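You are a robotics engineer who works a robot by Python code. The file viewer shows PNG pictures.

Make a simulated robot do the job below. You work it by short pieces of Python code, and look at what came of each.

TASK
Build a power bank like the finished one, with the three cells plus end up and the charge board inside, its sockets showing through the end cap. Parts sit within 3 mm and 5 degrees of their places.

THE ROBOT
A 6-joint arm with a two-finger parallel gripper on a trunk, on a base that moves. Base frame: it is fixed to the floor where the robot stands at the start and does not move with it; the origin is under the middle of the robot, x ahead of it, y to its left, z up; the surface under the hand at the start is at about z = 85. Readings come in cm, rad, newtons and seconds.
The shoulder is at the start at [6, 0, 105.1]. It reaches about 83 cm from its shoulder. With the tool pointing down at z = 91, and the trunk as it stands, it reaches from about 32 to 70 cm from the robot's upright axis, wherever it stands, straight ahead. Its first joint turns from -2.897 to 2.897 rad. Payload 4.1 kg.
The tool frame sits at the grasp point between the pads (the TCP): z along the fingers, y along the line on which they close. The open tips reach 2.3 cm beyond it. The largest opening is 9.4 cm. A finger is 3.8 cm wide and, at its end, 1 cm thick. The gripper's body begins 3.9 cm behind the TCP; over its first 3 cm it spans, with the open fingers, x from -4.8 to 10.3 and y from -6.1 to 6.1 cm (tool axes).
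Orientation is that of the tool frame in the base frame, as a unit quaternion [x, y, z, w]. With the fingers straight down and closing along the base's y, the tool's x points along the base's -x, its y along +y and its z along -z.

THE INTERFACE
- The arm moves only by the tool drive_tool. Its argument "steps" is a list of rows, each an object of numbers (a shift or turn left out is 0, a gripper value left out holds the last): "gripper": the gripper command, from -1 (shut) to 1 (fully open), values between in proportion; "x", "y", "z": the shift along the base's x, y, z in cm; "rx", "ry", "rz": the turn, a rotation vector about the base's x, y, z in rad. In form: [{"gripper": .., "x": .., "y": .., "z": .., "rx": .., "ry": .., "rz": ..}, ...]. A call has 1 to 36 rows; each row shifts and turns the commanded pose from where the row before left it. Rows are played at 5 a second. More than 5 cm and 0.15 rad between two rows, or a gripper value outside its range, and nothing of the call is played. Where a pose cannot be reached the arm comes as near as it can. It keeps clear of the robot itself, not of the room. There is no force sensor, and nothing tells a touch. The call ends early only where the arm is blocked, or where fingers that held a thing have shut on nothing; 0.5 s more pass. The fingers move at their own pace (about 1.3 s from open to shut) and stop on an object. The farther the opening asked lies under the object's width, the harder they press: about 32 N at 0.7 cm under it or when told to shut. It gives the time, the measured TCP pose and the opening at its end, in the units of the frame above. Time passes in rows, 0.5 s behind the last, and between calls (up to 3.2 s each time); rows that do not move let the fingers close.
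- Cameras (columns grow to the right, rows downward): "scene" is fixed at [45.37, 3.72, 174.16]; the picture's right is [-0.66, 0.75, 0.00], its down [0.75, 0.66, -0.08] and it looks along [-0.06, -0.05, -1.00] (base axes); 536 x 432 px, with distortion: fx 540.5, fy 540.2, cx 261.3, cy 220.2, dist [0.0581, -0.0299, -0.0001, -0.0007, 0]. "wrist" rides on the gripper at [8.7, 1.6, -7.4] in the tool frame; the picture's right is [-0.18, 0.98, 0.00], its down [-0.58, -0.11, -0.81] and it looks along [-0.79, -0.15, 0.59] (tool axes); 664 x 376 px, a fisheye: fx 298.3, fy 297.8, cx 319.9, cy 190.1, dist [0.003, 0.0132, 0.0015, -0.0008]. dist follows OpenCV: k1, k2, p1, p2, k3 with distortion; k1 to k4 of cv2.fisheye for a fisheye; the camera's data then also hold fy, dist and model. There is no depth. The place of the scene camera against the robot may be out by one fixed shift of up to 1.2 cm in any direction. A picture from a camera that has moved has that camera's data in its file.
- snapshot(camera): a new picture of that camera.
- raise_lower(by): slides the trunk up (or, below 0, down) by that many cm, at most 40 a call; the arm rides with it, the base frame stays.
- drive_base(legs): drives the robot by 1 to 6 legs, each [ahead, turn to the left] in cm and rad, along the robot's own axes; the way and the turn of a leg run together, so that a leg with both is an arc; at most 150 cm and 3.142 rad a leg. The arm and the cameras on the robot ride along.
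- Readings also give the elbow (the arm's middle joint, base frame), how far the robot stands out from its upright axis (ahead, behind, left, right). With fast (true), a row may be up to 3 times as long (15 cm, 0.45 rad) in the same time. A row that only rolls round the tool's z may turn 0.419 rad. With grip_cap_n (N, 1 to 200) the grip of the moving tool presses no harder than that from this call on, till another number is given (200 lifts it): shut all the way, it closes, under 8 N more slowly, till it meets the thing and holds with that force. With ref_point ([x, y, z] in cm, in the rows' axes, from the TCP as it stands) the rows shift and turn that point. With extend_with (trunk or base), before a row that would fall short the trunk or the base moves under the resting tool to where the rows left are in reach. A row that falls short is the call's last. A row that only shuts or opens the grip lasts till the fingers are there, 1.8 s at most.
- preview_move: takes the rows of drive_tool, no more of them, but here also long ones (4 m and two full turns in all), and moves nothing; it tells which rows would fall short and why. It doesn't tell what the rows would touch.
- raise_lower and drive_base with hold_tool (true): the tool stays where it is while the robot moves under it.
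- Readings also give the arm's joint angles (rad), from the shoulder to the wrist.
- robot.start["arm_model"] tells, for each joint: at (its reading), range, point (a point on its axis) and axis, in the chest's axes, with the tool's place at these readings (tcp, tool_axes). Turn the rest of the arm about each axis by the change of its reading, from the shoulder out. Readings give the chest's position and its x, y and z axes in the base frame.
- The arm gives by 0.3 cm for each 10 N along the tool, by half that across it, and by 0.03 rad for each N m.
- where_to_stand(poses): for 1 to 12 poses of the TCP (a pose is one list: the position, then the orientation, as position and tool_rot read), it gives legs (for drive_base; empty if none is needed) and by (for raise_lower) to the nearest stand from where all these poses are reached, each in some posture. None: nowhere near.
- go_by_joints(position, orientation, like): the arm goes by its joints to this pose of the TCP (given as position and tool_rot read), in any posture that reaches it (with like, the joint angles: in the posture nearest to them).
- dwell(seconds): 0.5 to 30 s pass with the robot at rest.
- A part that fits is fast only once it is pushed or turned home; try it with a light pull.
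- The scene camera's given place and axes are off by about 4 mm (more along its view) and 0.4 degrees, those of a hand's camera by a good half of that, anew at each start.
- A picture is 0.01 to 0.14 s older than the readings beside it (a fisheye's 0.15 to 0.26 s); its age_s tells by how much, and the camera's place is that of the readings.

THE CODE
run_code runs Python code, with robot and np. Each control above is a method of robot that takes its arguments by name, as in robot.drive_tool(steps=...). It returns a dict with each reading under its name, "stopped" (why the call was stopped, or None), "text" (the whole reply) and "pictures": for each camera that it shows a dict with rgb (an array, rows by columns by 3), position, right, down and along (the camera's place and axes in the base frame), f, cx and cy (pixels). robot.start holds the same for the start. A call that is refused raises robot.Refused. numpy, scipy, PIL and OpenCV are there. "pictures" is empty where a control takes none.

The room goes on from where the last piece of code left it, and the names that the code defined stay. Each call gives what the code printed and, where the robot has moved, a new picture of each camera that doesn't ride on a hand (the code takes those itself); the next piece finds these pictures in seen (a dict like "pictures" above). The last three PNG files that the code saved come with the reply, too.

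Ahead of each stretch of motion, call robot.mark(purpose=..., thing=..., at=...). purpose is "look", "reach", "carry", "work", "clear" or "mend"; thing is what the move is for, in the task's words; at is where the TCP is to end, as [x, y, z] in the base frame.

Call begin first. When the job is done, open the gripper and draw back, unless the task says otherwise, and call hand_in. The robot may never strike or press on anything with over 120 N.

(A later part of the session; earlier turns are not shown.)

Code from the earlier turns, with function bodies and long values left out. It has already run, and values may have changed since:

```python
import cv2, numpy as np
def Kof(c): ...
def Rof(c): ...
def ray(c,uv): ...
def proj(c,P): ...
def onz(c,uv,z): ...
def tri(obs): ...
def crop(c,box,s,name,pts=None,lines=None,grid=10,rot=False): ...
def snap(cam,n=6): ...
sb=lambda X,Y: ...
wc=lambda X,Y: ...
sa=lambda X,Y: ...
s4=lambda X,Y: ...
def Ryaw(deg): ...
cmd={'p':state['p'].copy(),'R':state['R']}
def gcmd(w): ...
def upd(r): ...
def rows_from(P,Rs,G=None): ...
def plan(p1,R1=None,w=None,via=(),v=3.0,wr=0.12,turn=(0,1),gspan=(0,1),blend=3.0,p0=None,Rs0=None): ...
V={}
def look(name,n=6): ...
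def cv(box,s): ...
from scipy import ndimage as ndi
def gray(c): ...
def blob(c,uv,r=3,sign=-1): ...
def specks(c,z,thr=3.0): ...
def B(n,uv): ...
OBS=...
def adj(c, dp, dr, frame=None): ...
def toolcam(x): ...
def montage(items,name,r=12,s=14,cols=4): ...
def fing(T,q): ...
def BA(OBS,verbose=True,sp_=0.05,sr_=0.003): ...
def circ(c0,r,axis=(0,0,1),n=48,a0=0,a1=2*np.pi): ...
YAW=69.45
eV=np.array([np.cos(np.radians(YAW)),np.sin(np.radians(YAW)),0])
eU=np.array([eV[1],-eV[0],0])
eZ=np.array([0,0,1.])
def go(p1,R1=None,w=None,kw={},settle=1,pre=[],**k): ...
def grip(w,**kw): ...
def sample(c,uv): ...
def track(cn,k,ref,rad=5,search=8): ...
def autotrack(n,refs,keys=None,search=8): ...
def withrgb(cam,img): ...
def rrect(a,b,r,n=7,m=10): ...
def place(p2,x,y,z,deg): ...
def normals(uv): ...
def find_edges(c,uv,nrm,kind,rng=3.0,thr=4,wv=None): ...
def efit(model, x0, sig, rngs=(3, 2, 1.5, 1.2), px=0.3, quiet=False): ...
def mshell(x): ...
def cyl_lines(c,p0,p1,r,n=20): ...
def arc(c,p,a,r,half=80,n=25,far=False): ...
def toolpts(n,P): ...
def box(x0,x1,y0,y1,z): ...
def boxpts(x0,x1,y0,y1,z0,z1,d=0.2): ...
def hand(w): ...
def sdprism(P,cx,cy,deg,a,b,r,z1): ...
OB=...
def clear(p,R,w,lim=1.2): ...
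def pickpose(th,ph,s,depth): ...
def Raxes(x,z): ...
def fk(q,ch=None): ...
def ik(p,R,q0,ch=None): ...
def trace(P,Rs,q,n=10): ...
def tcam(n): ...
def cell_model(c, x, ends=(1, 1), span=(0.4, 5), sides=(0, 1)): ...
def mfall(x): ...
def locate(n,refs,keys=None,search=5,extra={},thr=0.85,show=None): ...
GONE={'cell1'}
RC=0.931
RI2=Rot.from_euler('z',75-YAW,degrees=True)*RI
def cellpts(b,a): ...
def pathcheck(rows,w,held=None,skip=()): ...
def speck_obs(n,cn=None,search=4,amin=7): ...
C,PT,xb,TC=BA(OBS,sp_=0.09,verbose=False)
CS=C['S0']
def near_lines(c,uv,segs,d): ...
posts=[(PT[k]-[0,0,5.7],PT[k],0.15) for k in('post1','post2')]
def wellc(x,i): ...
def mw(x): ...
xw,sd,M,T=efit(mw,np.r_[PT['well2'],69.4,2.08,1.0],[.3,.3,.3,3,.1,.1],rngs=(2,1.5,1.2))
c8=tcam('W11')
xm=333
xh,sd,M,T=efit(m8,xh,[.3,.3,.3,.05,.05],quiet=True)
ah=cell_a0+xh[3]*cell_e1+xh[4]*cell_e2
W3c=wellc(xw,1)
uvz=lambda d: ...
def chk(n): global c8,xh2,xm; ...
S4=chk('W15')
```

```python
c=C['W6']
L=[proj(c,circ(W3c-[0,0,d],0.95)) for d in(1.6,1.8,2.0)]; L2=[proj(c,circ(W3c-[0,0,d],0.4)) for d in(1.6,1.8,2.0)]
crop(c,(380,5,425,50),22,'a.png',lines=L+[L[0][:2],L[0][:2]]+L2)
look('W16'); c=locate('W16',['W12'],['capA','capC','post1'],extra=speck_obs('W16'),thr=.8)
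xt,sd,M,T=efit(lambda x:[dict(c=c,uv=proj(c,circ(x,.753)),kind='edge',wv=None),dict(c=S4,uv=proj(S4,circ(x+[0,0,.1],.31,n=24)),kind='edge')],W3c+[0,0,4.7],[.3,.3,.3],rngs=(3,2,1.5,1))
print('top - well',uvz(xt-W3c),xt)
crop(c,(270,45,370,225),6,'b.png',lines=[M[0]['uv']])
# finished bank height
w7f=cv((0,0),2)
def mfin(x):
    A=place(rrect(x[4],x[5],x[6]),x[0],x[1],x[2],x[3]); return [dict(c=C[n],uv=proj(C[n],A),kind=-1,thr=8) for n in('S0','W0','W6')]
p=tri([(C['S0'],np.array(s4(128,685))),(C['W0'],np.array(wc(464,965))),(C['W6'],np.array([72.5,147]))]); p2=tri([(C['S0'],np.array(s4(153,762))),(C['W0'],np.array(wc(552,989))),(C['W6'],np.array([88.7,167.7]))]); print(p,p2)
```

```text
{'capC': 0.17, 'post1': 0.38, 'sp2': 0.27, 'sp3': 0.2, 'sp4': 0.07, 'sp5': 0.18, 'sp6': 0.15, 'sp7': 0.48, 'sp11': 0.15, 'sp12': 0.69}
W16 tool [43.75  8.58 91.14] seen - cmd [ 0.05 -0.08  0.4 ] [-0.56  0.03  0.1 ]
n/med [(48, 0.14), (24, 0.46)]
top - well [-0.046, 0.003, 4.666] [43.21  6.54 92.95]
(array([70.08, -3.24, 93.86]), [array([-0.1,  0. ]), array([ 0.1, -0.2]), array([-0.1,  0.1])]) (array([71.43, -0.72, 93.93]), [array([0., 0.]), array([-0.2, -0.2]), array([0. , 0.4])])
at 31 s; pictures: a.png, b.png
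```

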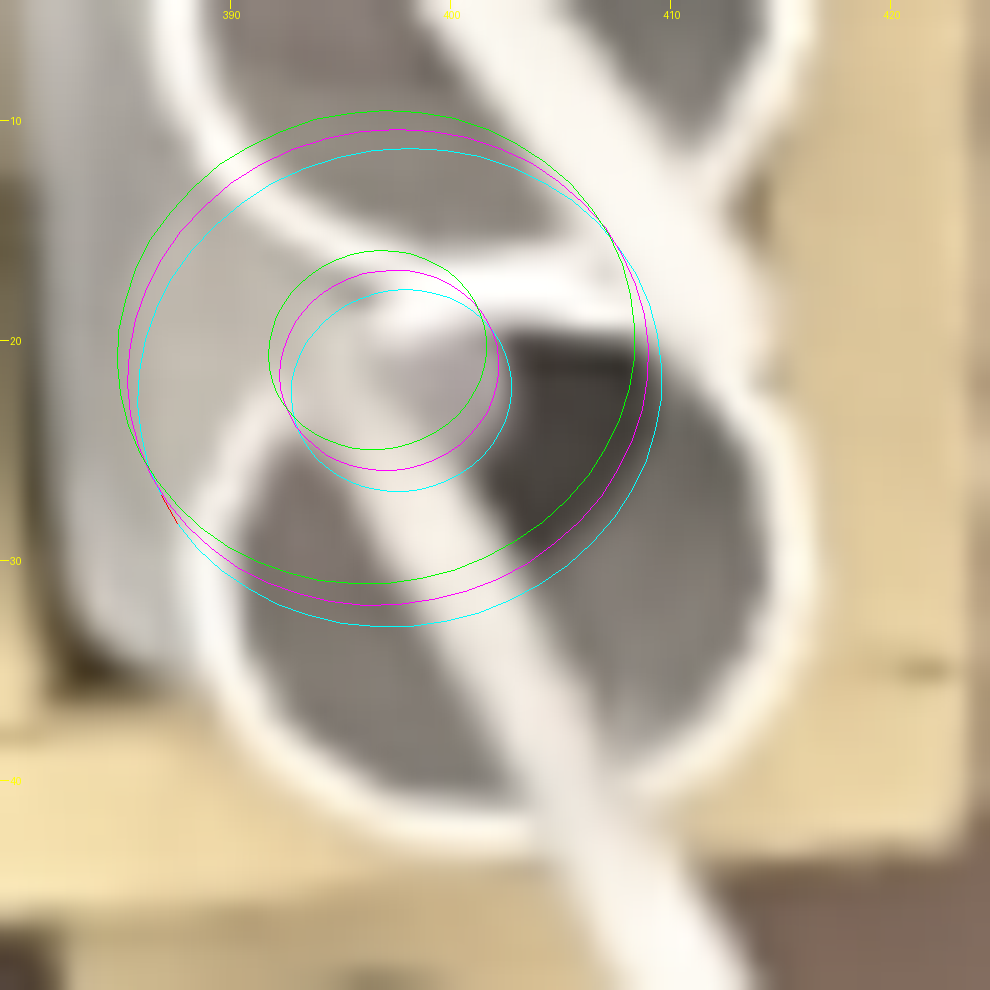

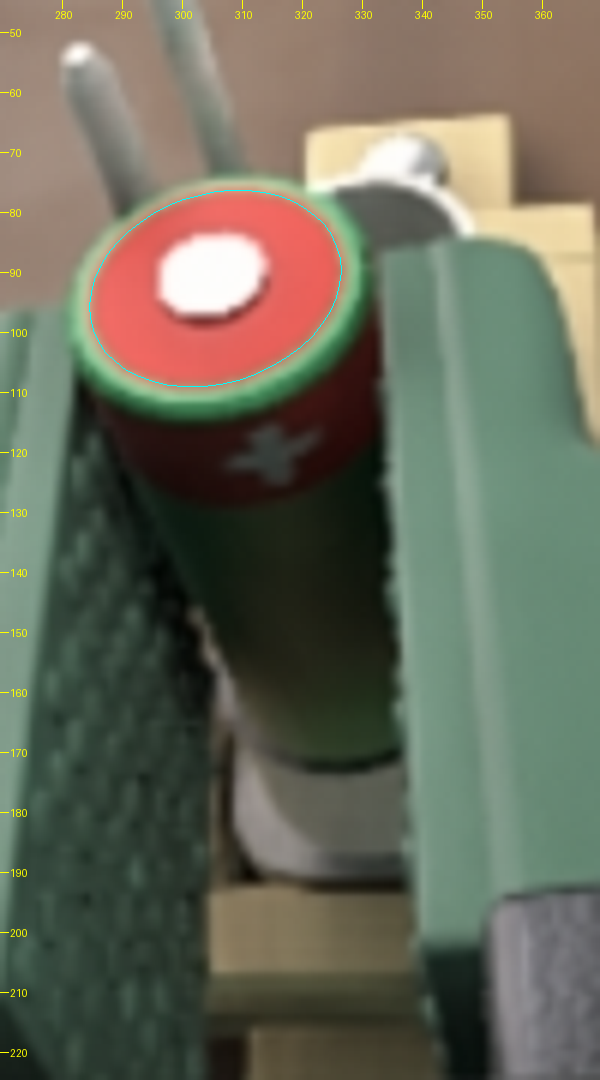

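```python
OB['c3']=(*W3c[:2],0,.92,.92,.91,93.1); OB['t2']=(*PT['cell2'][:2],0,.92,.92,.91,92.0); OB['t3']=(*PT['cell3'][:2],0,.92,.92,.91,92.0); OB['fin']=(70.8,-2.0,62,3.4,1.3,.7,93.95)
back=-RI2.apply([0,0,1]); back[2]=0; back/=np.linalg.norm(back)
g2=PT['cell2']-0.45*eV; g2[2]=91.75
hov=g2+[-0.12,0,3.6]
args=dict(v=3.0,wr=0.125,turn=(0.15,0.9),via=[cmd['p']+back*3.0+[0,0,1.5],cmd['p']+back*3+[2,0,10],hov+[0,0,5]],blend=4)
rows,_=plan(hov,Ryaw(YAW),3.4,**args); print(len(rows),pathcheck(rows,3.0)); print(robot.preview_move(steps=rows)['text'])
robot.mark(purpose='clear',thing='first cell',at=[float(x) for x in cmd['p']])
r=grip(3.0,grip_cap_n=200)
robot.mark(purpose='reach',thing='second cell',at=[float(x) for x in g2])
r=go(hov,Ryaw(YAW),3.4,settle=2,**args)
look('W17'); GONE|={'fplus'}
c=locate('W17',['W2','W3'],[k for k in OBS if k[:2]!='sp' and k not in GONE],extra=speck_obs('W17'))
print('cell2 in tool',c['vR'].inv().apply(PT['cell2']-c['vp']))
crop(c,(0,0,664,376),2,'a.png',grid=50)
```

```text
16 {'fing/wells': (0.6, 0), 'fing/post2': (1.21, 0), 'fing/c3': (0.46, 0), 'fing/t2': (1.15, 15)}
every row is in reach
t 35.6 pos [43.75  8.62 90.78] ypr [ 86.05  14.43 -74.55] w 2.98 stopped None | cmd [43.7   8.66 90.73] err [ 0.05 -0.04  0.05] [-0.05  0.    0.05]
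t 39.3 pos [61.27 -0.66 95.37] ypr [69.48 -0.03  0.16] w 3.31 stopped None | cmd [61.28 -0.61 95.35] err [-0.01 -0.05  0.02] [ 0.16 -0.03  0.03]
{'cell3': 0.07, 'capC': 0.21, 'screw2': 0.28, 'earA': 0.23, 'earB': 0.23, 'ps1': 0.4, 'pe1': 0.05, 'pe2': 0.1, 'pc1': 0.31, 'b1': 0.38, 'b2': 0.69, 'ind': 0.12, 'sp3': 0.28, 'sp8': 0.19, 'sp9': 0.24}
W17 tool [61.38 -0.68 95.22] seen - cmd [ 0.1  -0.07 -0.13] [ 0.14 -0.05  0.02]
cell2 in tool [-0.51  0.01  3.27]
at 39 s; pictures: scene, a.png
```

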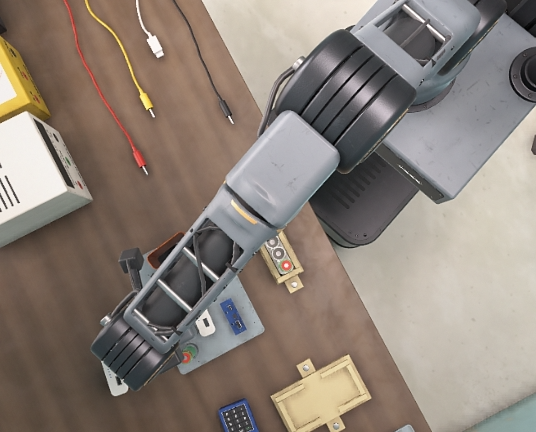

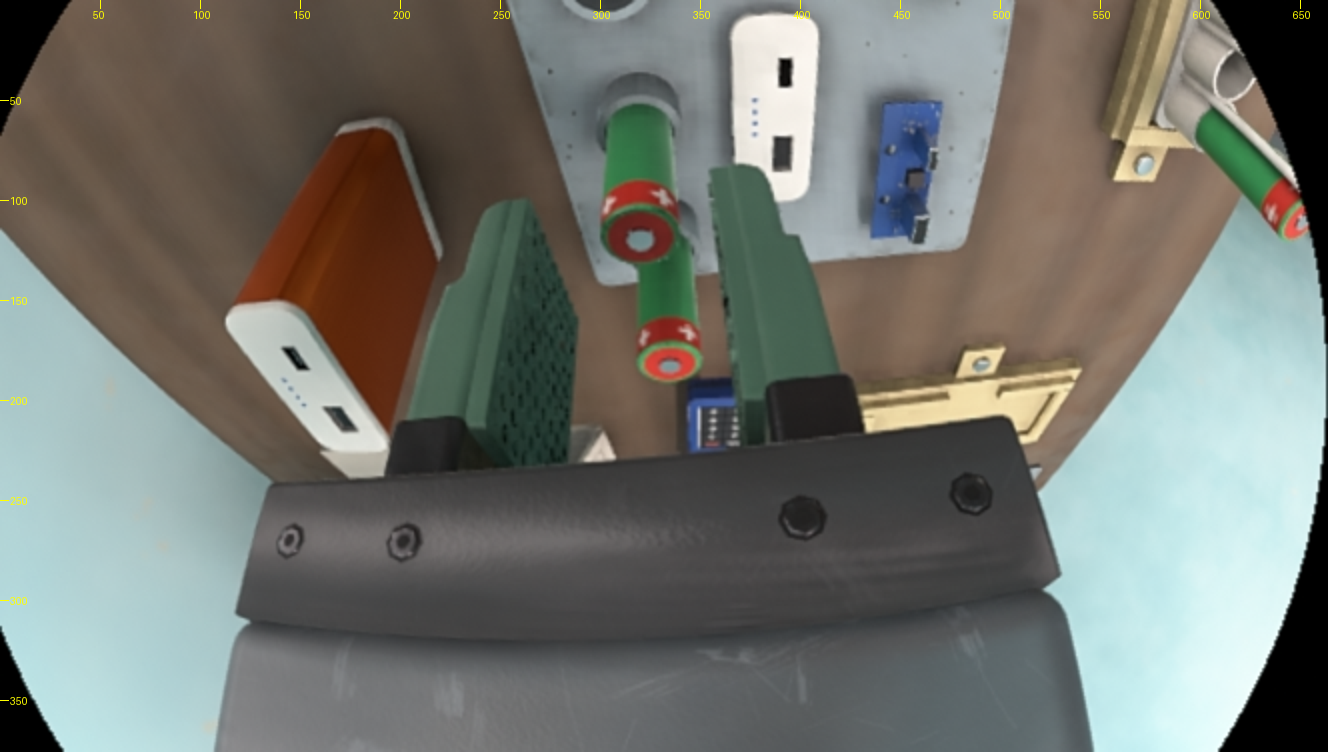

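```python
for k,uv in c['good'].items(): OBS[k]['W17']=uv
robot.mark(purpose='reach',thing='second cell',at=[61.27,-0.62,91.75])
r=go([61.27,-0.62,91.75],w=2.7,v=1.5,settle=0)
cell_a0=np.array([0,0,-1.]); cell_e1=np.array([0,1.,0]); cell_e2=np.array([1.,0,0])
def inhand(n,b0,bottom=True,xm=332.5,name='a.png'):
    c8=tcam(n)
    def m(x):
        M,p,a=cell_model(c8,x,span=(.3 if bottom else 2.2,4.0))
        if bottom: M+=[dict(c=c8,uv=arc(c8,p,a,RC,75),kind='edge')]
        M+=[dict(c=c8,uv=arc(c8,p+a*5.361,a,RC,60),kind='edge'),dict(c=c8,uv=proj(c8,circ(p+a*6.331,.753,a)),kind='edge',thr=2)]
        for k in M: k['mask']=lambda uv:(uv[:,0]<xm)|(uv[:,1]<83)
        return M
    x,sd,M,T=efit(m,np.r_[b0,0,0],[.3,.3,.3,.02,.02],rngs=(4,3,2,1.5)); print(n,'in hand',x[:3].round(3).tolist(),'tilt y,x',np.degrees(x[3:]),sd)
    crop(c8,(265,40,365,200),7,name,lines=[k['uv'] for k in M]); return x
look('W18'); x=inhand('W18',[-.5,0,6.15],False,346,'a.png')
if abs(x[1]+5*x[3])<0.08:
    robot.mark(purpose='carry',thing='second cell',at=[42.3,4.1,92.8])
    r=grip(0)
    look('W19'); x=inhand('W19',x[:3],False,name='b.png')
    r=go(cmd['p']+[0,0,2.4],v=0.7,settle=1)
    look('W20'); x=inhand('W20',x[:3],True,name='c.png')
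```

```text
t 40.7 pos [61.42 -0.64 91.66] ypr [69.48 -0.09  0.07] w 2.8 stopped None | cmd [61.27 -0.62 91.75] err [ 0.15 -0.02 -0.09] [ 0.07 -0.09  0.03]
n/med [(20, 0.24), (20, 0.23), (21, 0.25), (41, 0.4)]
W18 in hand [-1.087, -0.119, 6.447] tilt y,x [1.18 4.9 ] [0.04 0.01 0.02 0.   0.01]
t 41.4 pos [61.42 -0.64 91.66] ypr [69.48 -0.09  0.07] w 1.68 stopped None | cmd [61.27 -0.62 91.75] err [ 0.15 -0.02 -0.09] [ 0.07 -0.09  0.03]
n/med [(20, 0.29), (0, None), (6, 0.3), (25, 0.24)]
W19 in hand [-1.273, -0.12, 6.774] tilt y,x [-1.53 -0.54] [0.13 0.04 0.05 0.01 0.01]
t 42.9 pos [61.35 -0.59 94.26] ypr [69.48 -0.09  0.07] w 1.68 stopped None | cmd [61.27 -0.62 94.15] err [0.08 0.03 0.11] [ 0.07 -0.09  0.03]
n/med [(19, 0.17), (0, None), (24, 0.07), (6, 0.36), (23, 0.41)]
W20 in hand [-0.692, 0.003, 6.58] tilt y,x [-1.76 -4.88] [0.02 0.01 0.03 0.   0.  ]
at 43 s; pictures: scene, a.png, b.png, c.png
```

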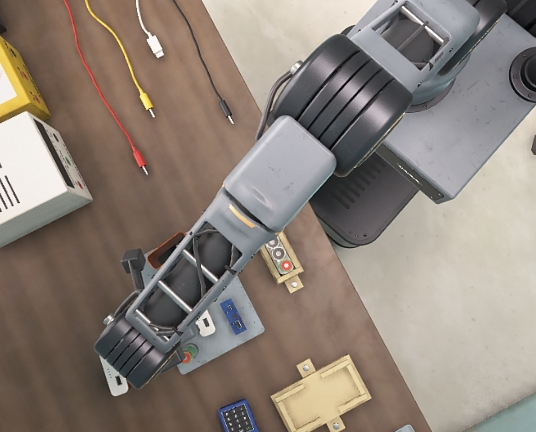

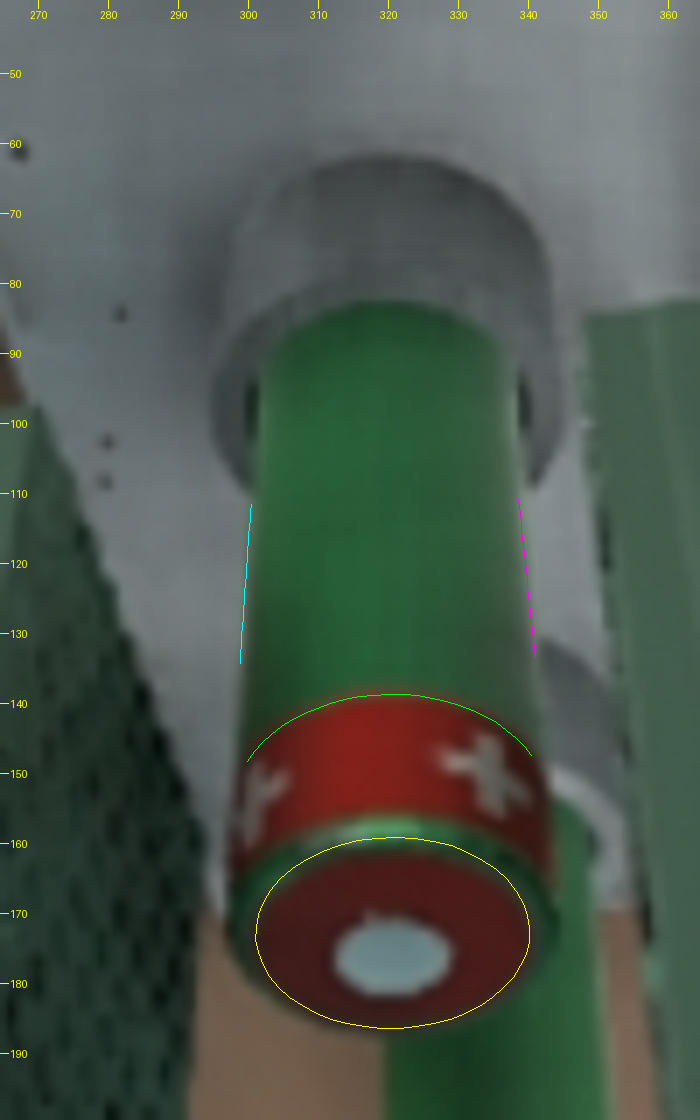

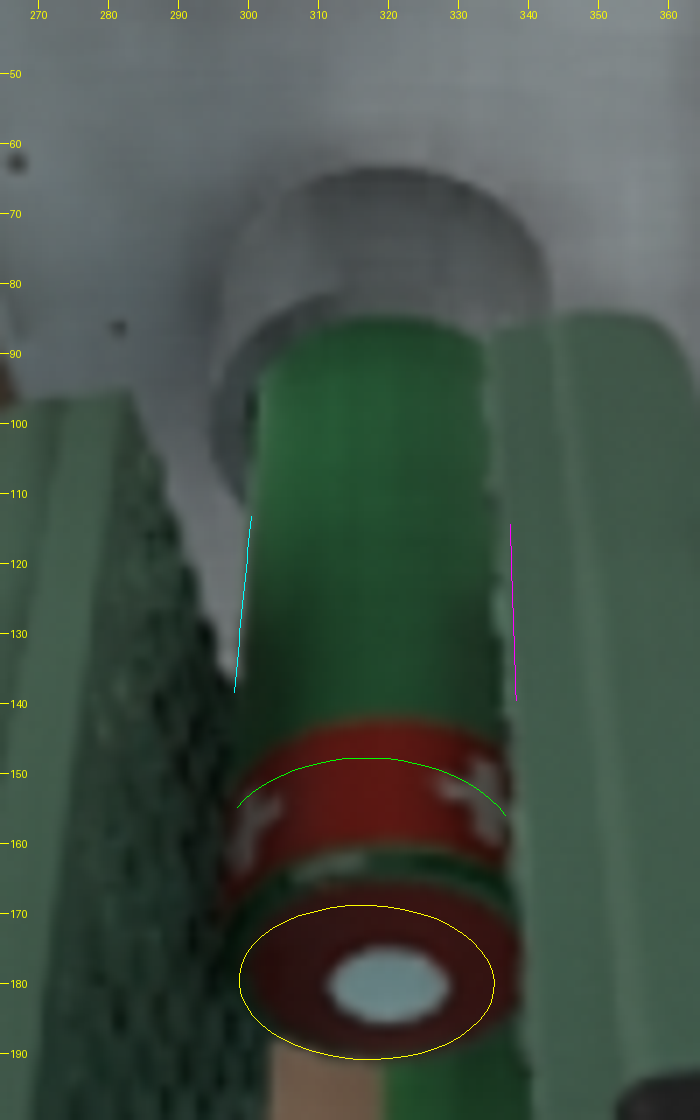

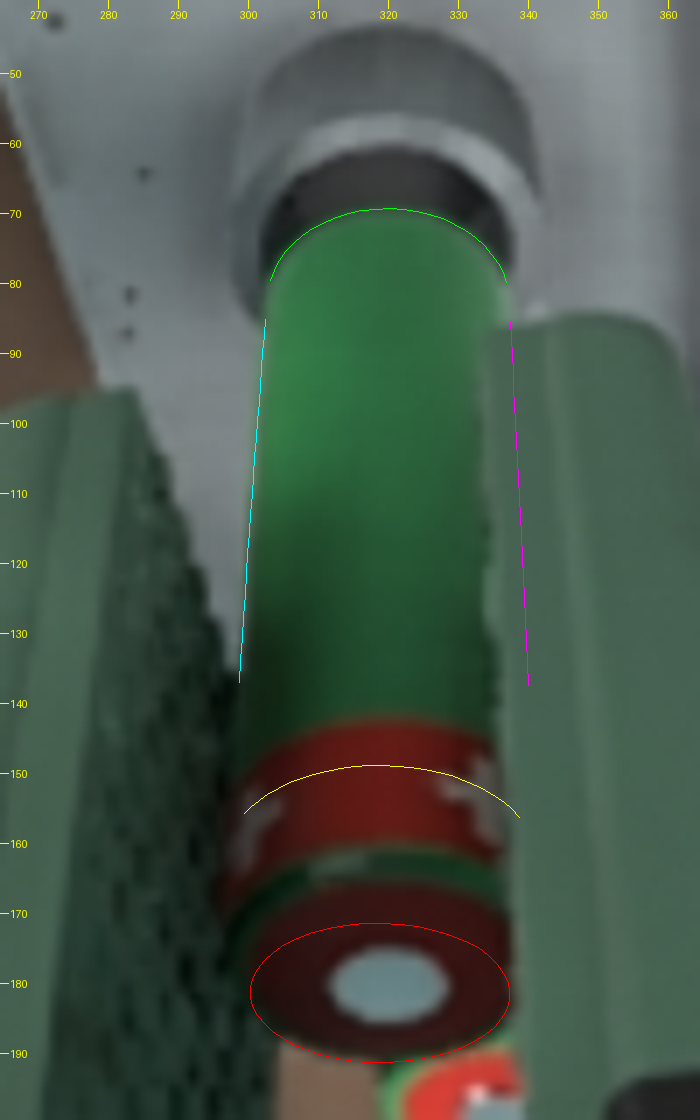

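```python
# calibrate the button from the fallen cell's views
c8=tcam('W11'); pp=xh[:3]; aa=ah/np.linalg.norm(ah)
xq,sd,M,T=efit(lambda x:[dict(c=c8,uv=proj(c8,circ(pp+aa*x[0],x[1],aa,n=30)),kind='edge')],[6.44,.31],[.1,.1],rngs=(1.5,1,1)); print(xq)
def button(n,uv):
    g=V[n]['rgb'][...,2]; x,y=int(round(uv[0])),int(round(uv[1])); p=g[y-11:y+12,x-13:x+14]; Y,X=np.mgrid[y-11:y+12,x-13:x+14]
    hi=np.median(p[9:14,10:17]); lo=np.percentile(p,25); m=p>(hi+lo)/2; lab,_=ndi.label(m); m=ndi.binary_dilation(lab==lab[11,13],iterations=1)
    w=np.clip((p-lo)/(hi-lo),0,1)*m; return np.array([(w*X).sum(),(w*Y).sum()])/w.sum()
def inhand(n,b0,bottom=True,xm=332.5,name='a.png',sig=[.15,.05,.15,.004,.01]):
    c8=tcam(n); b0=np.array(b0,float)
    def m(x):
        M,p,a=cell_model(c8,x,span=(.3 if bottom else 2.2,3.8))
        if bottom: M+=[dict(c=c8,uv=arc(c8,p,a,RC,75),kind='edge')]
        M+=[dict(c=c8,uv=arc(c8,p+a*5.361,a,RC,50),kind='edge',thr=2),dict(c=c8,uv=proj(c8,circ(p+a*6.44,x[5],a,n=30)),kind='edge',thr=2)]
        for k in M: k['mask']=lambda uv:(uv[:,0]<xm)|(uv[:,1]<83)
        return M
    x,sd,M,T=efit(m,np.r_[b0,0,0,.32],sig+[.02],rngs=(3,2,2,1.5)); print(n,'in hand',x[:3].round(3).tolist(),'tilt y,x',np.degrees(x[3:5]),x[5],sd)
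    crop(c8,(265,40,365,200),7,name,lines=[k['uv'] for k in M]); return x
for n in('W18','W19'):
    c=locate(n,['W17','W3'],[k for k in OBS if k[:2]!='sp' and k not in GONE|{'cell2','well3','post2'}],extra=speck_obs(n)); print('cell2 top in tool',c['vR'].inv().apply(PT['cell2']-c['vp']),proj(c,PT['cell2']),button(n,(320,178)))
x=inhand('W18',[-.5,0,6.2],False,346,'a.png'); x2h=inhand('W20',[-.55,0,6.05],True,name='b.png')
```

```text
n/med [(22, 0.15)]
[6.43 0.29]
{'capC': 1.35, 'screw2': 0.17, 'earA': 0.23, 'earB': 0.08, 'pe1': 0.57, 'pe2': 0.22, 'pc1': 0.17, 'ind': 0.2, 'sp2': 0.23, 'sp3': 0.18, 'sp7': 0.21, 'sp8': 0.02, 'sp9': 0.17}
W18 tool [61.41 -0.63 91.9 ] seen - cmd [ 0.14 -0.01  0.15] [ 0.05 -0.09  0.  ]
cell2 top in tool [-0.47  0.02 -0.04] [[320.52 176.02]] [320.59 176.43]
{'capC': 0.38, 'screw2': 0.12, 'earA': 0.25, 'earB': 0.16, 'pe2': 0.32, 'pc1': 0.1, 'b1': 0.15, 'ind': 0.37, 'sp2': 0.05, 'sp3': 0.18, 'sp7': 0.2, 'sp8': 0.15, 'sp9': 0.09}
W19 tool [61.42 -0.61 91.71] seen - cmd [ 0.15  0.01 -0.04] [-0.01 -0.14  0.03]
cell2 top in tool [-0.45  0.02 -0.24] [[320.45 179.62]] [320.05 180.41]
n/med [(20, 0.16), (20, 0.19), (12, 0.29), (17, 0.36)]
W18 in hand [-0.866, -0.073, 6.421] tilt y,x [ 0.22 -0.02] 0.3022088116155947 [0.04 0.01 0.03 0.   0.01 0.01]
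n/med [(20, 0.25), (0, None), (23, 0.12), (7, 0.54), (16, 0.42)]
W20 in hand [-0.372, 0.068, 5.973] tilt y,x [-0.49 -2.18] 0.3166026676435176 [0.02 0.01 0.04 0.   0.   0.01]
at 43 s; pictures: a.png, b.png
```

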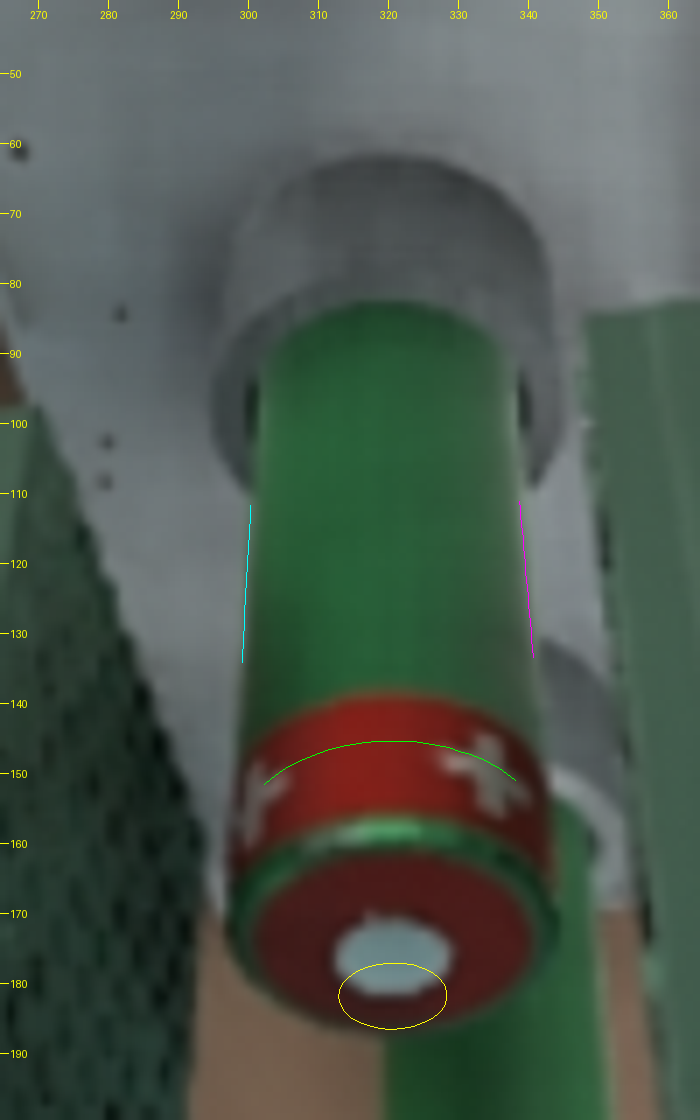

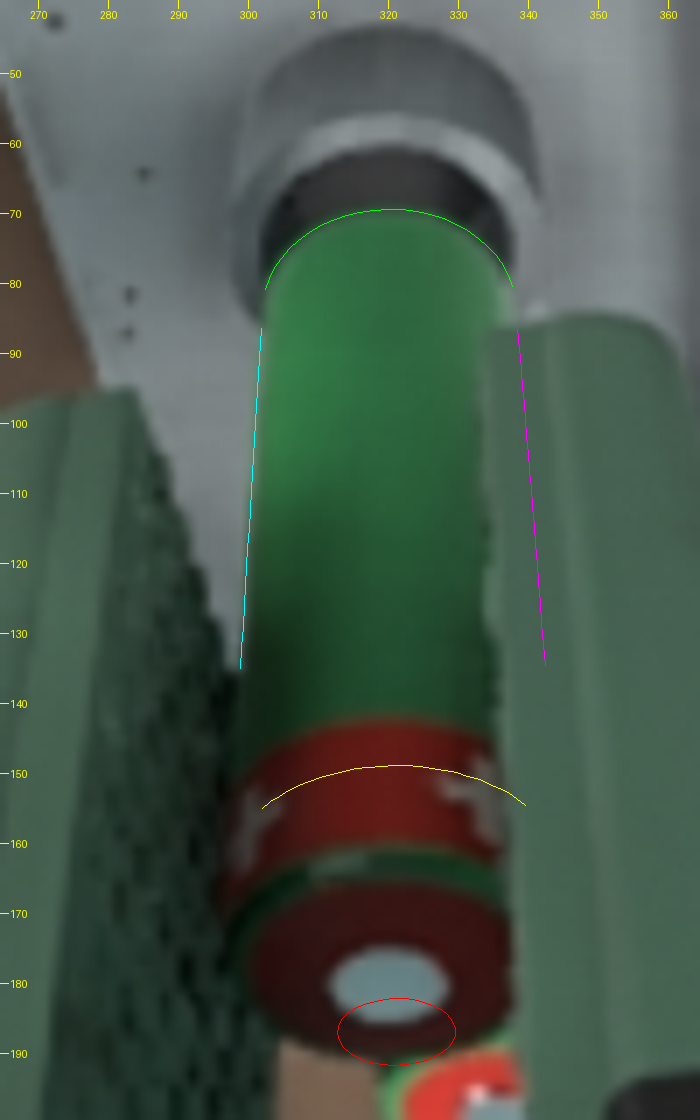

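```python
x2h=inhand('W20',[-.46,0,6.17],True,name='b.png',sig=[.03,.02,.03,.003,.006])
W2c=wellc(xw,0); W1c=wellc(xw,-1); RV=Ryaw(69.25)
b2=np.array([x2h[0],0,x2h[2]])
if abs(x2h[0]+.46)<.12 and abs(x2h[2]-6.17)<.15:
    tg=np.r_[W2c[:2],94.75]-RV.apply(b2)-[0.1,0,0]
    robot.mark(purpose='carry',thing='second cell',at=[float(tg[0]),float(tg[1]),92.8])
    args=dict(v=2.2,via=[cmd['p']+[0,0,7.3]],blend=5)
    OB.pop('t2',None); rows,_=plan(tg,RV,**args); print(pathcheck(rows,1.7,cellpts(b2,cell_a0)))
    r=go(tg,RV,settle=2,**args)
    look('W21'); crop(V['W21'],(0,0,664,376),2,'a.png',grid=50); crop(V['W21'],(265,0,385,200),6,'c.png')
```

```text
n/med [(20, 0.35), (0, None), (23, 0.17), (20, 0.15), (30, 0.11)]
W20 in hand [-0.502, 0.047, 6.164] tilt y,x [-0.34  0.53] 0.3119713125560251 [0.01 0.01 0.02 0.   0.   0.  ]
{'held/post1': (0.72, 13), 'held/post2': (0.71, 13)}
t 46.2 pos [ 42.26   4.07 100.68] ypr [69.48 -0.09  0.07] w 1.68 stopped None | cmd [ 42.23   4.09 100.91] err [ 0.03 -0.02 -0.23] [ 0.07 -0.09  0.23]
at 46 s; pictures: scene, b.png, a.png, c.png
```

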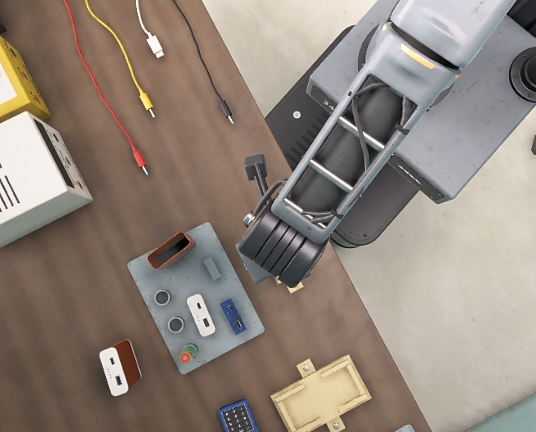

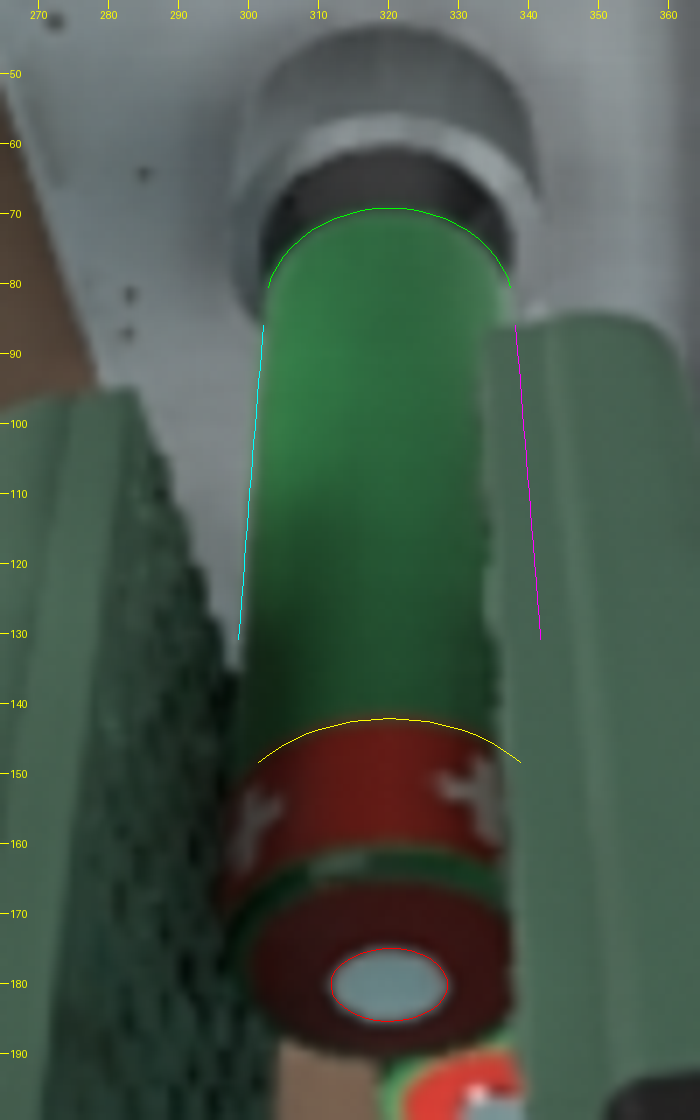

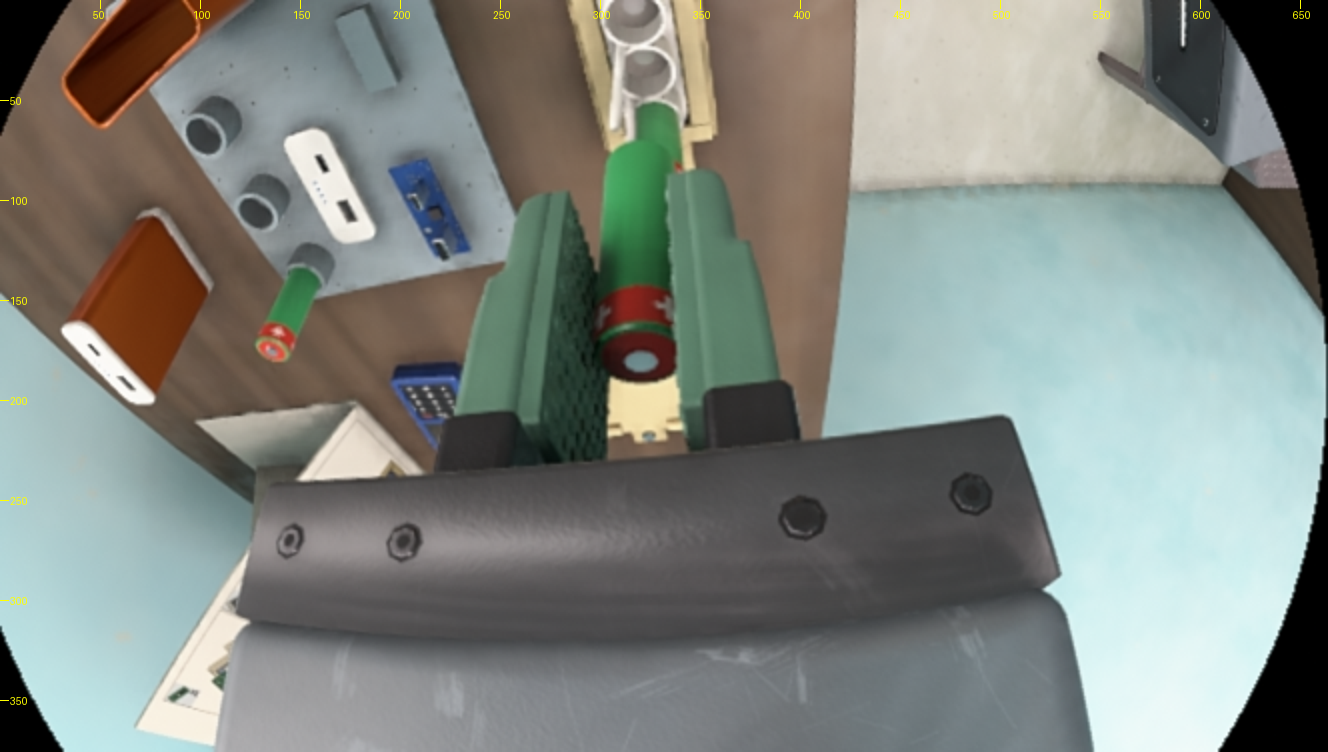

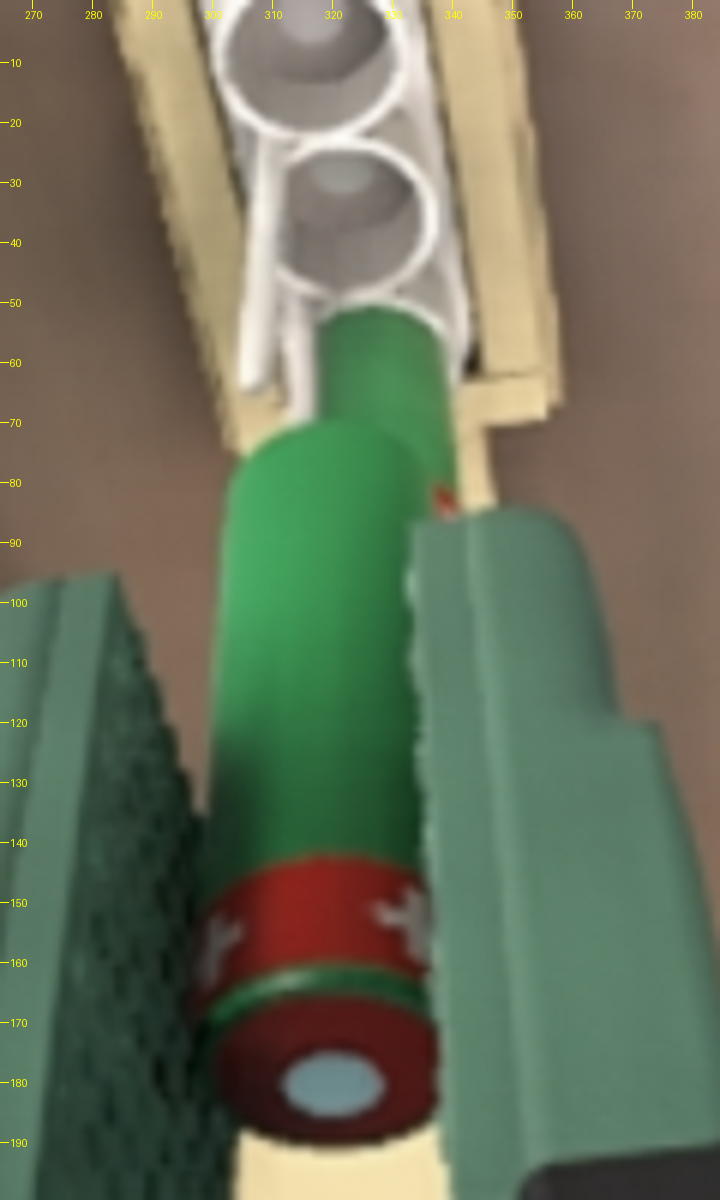

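```python
GONE|={'cell2','well3','well1','well2','post1','post2'}
def loc(n,refs):
    return locate(n,refs,[k for k in OBS if k[:2]!='sp' and k not in GONE],extra=speck_obs(n))
def fitbase(c,idx,occ=lambda uv:np.ones(len(uv),bool)):
    def m(x):
        M=[]
        for i in idx:
            ctr=wellc(xw,i)+x[0]*eU+x[1]*eV; P=circ(ctr,xw[5],n=60); along=(P-ctr)@eV; m0=~(((along>.85)&(i<1))|((along<-.85)&(i>-1)))
            M.append(dict(c=c,uv=proj(c,P),kind='ridge',thr=8,mask=lambda uv,m0=m0:m0&near_lines(c,uv,posts,2)&occ(uv)))
        return M
    x,sd,M,T=efit(m,[0,0],[.2,.2],rngs=(2,1.5,1.2)); print('base shift u,v',x.round(3).tolist()); return x[0]*eU+x[1]*eV,M
c=loc('W21',['W6','W7','W2']); d,M=fitbase(c,(-1,0))
x2h=inhand('W21',[-.46,0,6.17],True,name='b.png',sig=[.03,.02,.03,.003,.006])
b2=np.array([-0.48,0.02,6.17]); bw=c['vR'].apply(b2)+c['vp']; print('bottom-well',uvz(bw-W2c-d),'axis',uvz(c['vR'].apply([0,0,-1])))
crop(c,(285,0,355,80),13,'a.png',lines=[m['uv'] for m in M],pts=proj(c,[PT['post1']]))
```

```text
{'capC': 0.12, 'capA': 0.11, 'earB': 3.42, 'b1': 1.79, 'sp2': 0.09, 'sp3': 0.11, 'sp5': 0.1, 'sp7': 0.18, 'sp8': 0.3, 'sp10': 0.21}
W21 tool [ 42.41   3.9  100.83] seen - cmd [ 0.18 -0.19 -0.08] [ 0.03 -0.13  0.31]
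n/med [(30, 0.08), (20, 0.04)]
base shift u,v [-0.032, -0.009]
n/med [(19, 0.32), (0, None), (21, 0.15), (20, 0.12), (30, 0.12)]
W21 in hand [-0.514, 0.026, 6.153] tilt y,x [-0.12  0.76] 0.3102170813186842 [0.01 0.01 0.02 0.   0.   0.  ]
bottom-well [0.157, -0.152, 6.383] axis [-0.002, -0.001, 1.0]
at 46 s; pictures: b.png, a.png
```

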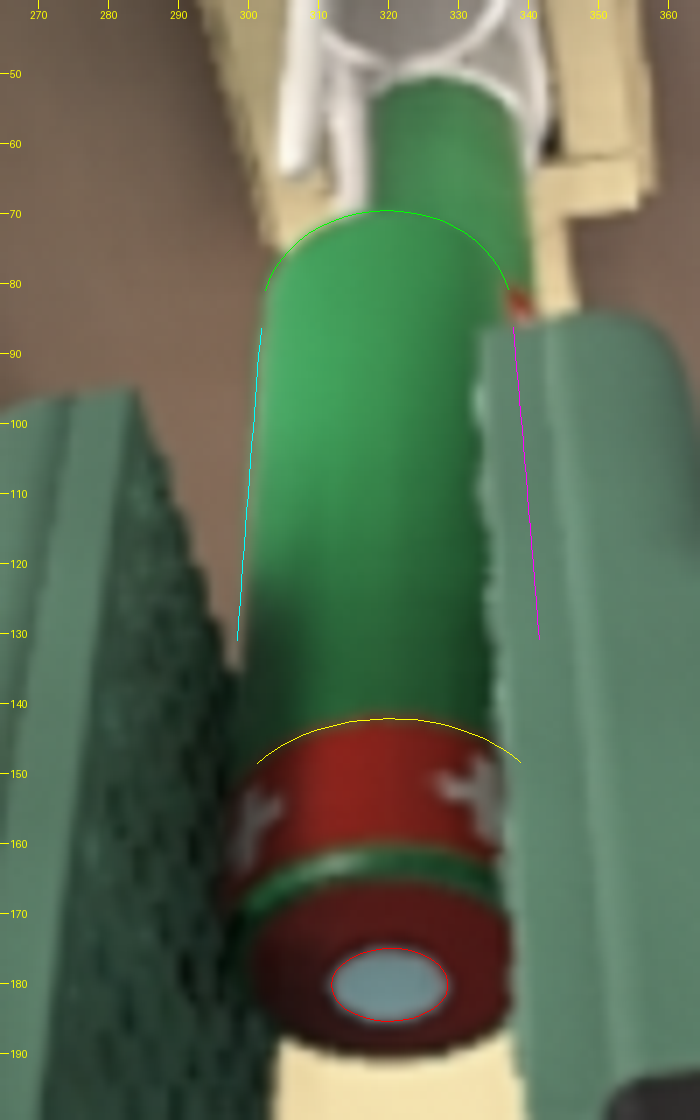

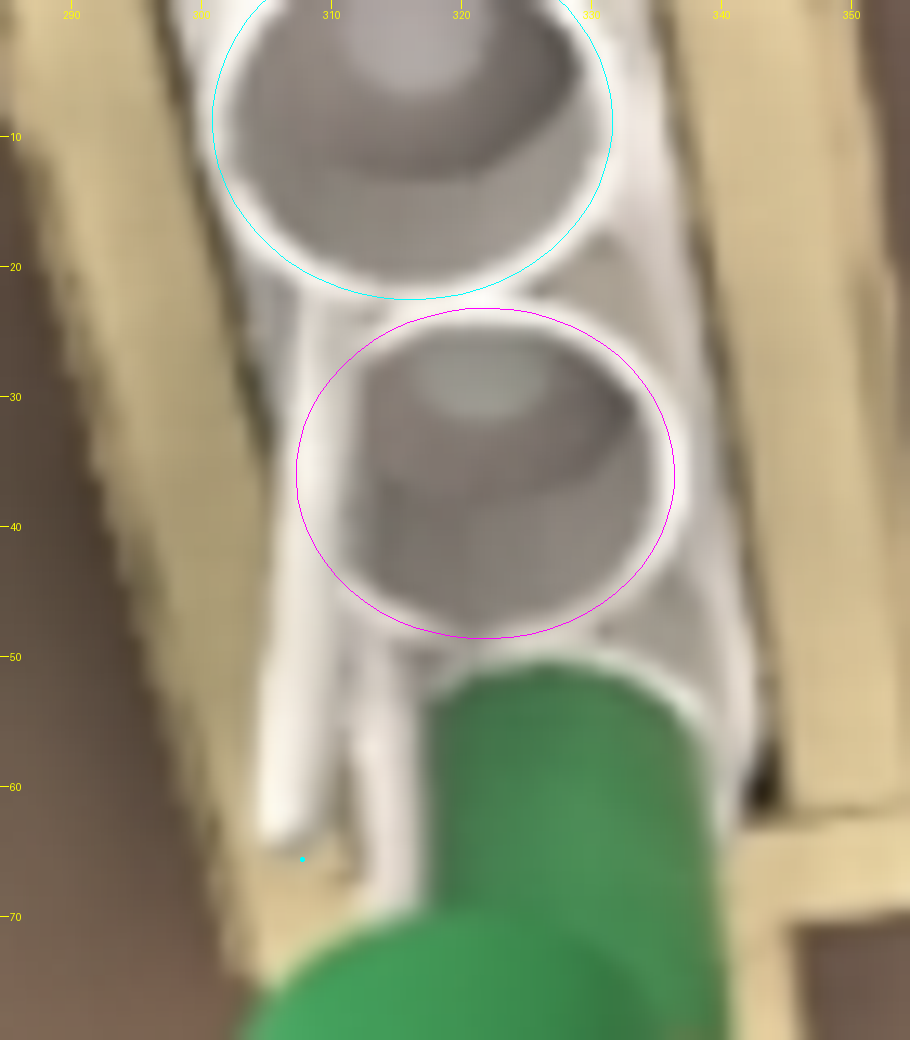

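```python
p1=cmd['p']-0.15*eU+0.135*eV
robot.mark(purpose='carry',thing='second cell',at=[float(p1[0]),float(p1[1]),92.8])
r=go(p1-6.0*eZ,via=[p1-0.25*eZ],blend=0.2,v=1.0,settle=2)
look('W22'); c=loc('W22',['W6','W7','W2']); d,M=fitbase(c,(-1,))
x=inhand('W22',[-.46,0,6.17],True,name='b.png',sig=[.03,.02,.03,.003,.006])
b2=np.array([-0.495,0.02,6.17]); bw=c['vR'].apply(b2)+c['vp']; print('bottom-well',uvz(bw-W2c-d),'axis',uvz(c['vR'].apply([0,0,-1])))
crop(c,(275,10,365,120),10,'a.png',lines=[m['uv'] for m in M]+[proj(c,circ(W2c+d,xw[5]))],pts=proj(c,[PT['post1']]))
```

```text
t 48.5 pos [42.24  4.26 94.96] ypr [69.48 -0.09  0.07] w 1.68 stopped None | cmd [42.14  4.27 94.91] err [ 0.1  -0.01  0.05] [ 0.07 -0.09  0.23]
{'capC': 0.18, 'capA': 0.3, 'pe2': 0.24, 'b1': 3.43, 'sp2': 0.21, 'sp3': 0.19, 'sp5': 0.14, 'sp7': 0.23, 'sp11': 0.04}
W22 tool [42.29  4.2  95.  ] seen - cmd [ 0.15 -0.07  0.08] [-0.01 -0.22  0.26]
n/med [(49, 0.15)]
base shift u,v [-0.027, 0.016]
n/med [(7, 0.21), (0, None), (21, 0.2), (20, 0.09), (30, 0.11)]
W22 in hand [-0.495, 0.022, 6.146] tilt y,x [-0.1   0.66] 0.3097479975900858 [0.01 0.01 0.02 0.   0.   0.  ]
bottom-well [-0.049, 0.071, 0.544] axis [-0.004, -0.001, 1.0]
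at 49 s; pictures: scene, b.png, a.png
```

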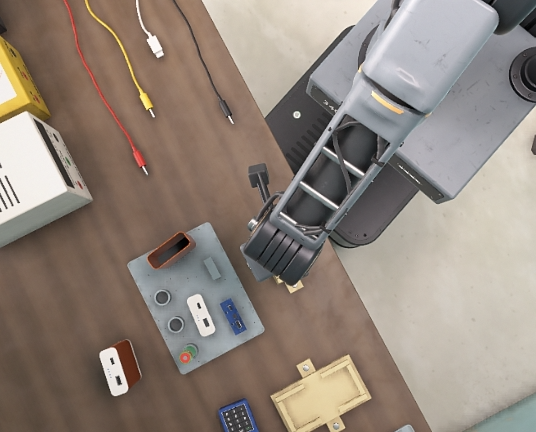

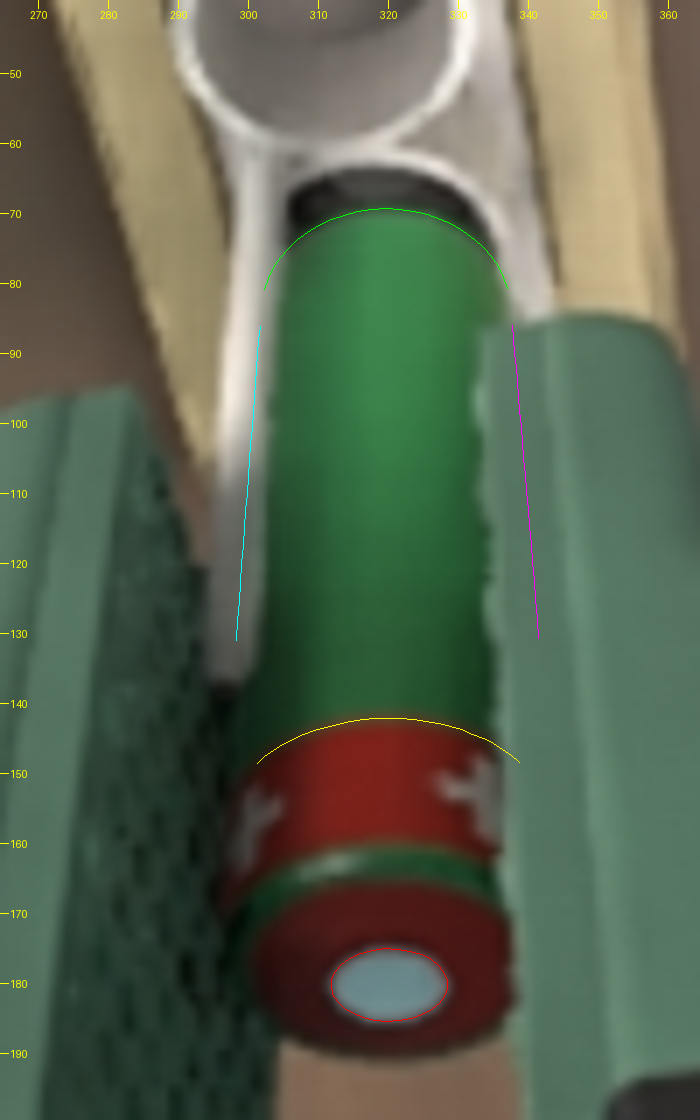

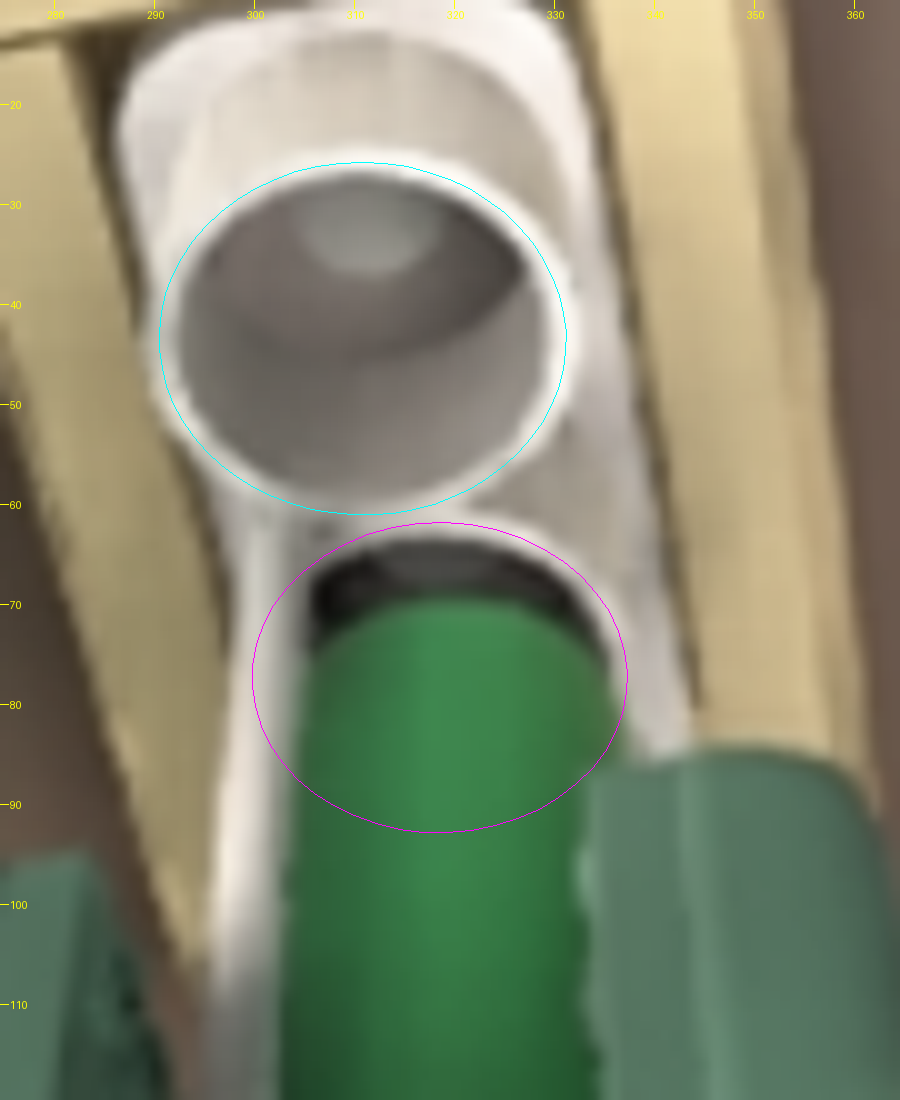

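```python
p1=cmd['p']+0.05*eU-0.08*eV
r=go(p1-1.1*eZ,via=[p1-0.1*eZ],blend=0.05,v=0.35,settle=1)
look('W23'); c=loc('W23',['W6','W7','W2']); d,M=fitbase(c,(-1,))
bw=c['vR'].apply(b2)+c['vp']; print('bottom-well',uvz(bw-W2c-d),'axis',uvz(c['vR'].apply([0,0,-1])),button('W23',(320,180)))
crop(c,(265,20,375,200),6,'a.png',lines=[m['uv'] for m in M]+[proj(c,circ(W2c+d,xw[5]))])
```

```text
t 50.0 pos [42.21  4.14 93.82] ypr [69.38 -0.09  0.07] w 1.68 stopped None | cmd [42.16  4.18 93.81] err [ 0.05 -0.04  0.01] [ 0.07 -0.09  0.13]
{'capC': 0.16, 'capA': 0.33, 'pe2': 0.02, 'sp2': 0.11, 'sp3': 0.13, 'sp5': 0.08, 'sp7': 0.09, 'sp11': 0.31}
W23 tool [42.26  4.16 93.83] seen - cmd [ 0.11 -0.02  0.02] [-0.04 -0.26  0.23]
n/med [(48, 0.15)]
base shift u,v [-0.059, 0.034]
bottom-well [-0.024, 0.006, -0.621] axis [-0.004, -0.001, 1.0] [320.1  180.43]
at 50 s; pictures: scene, a.png
```

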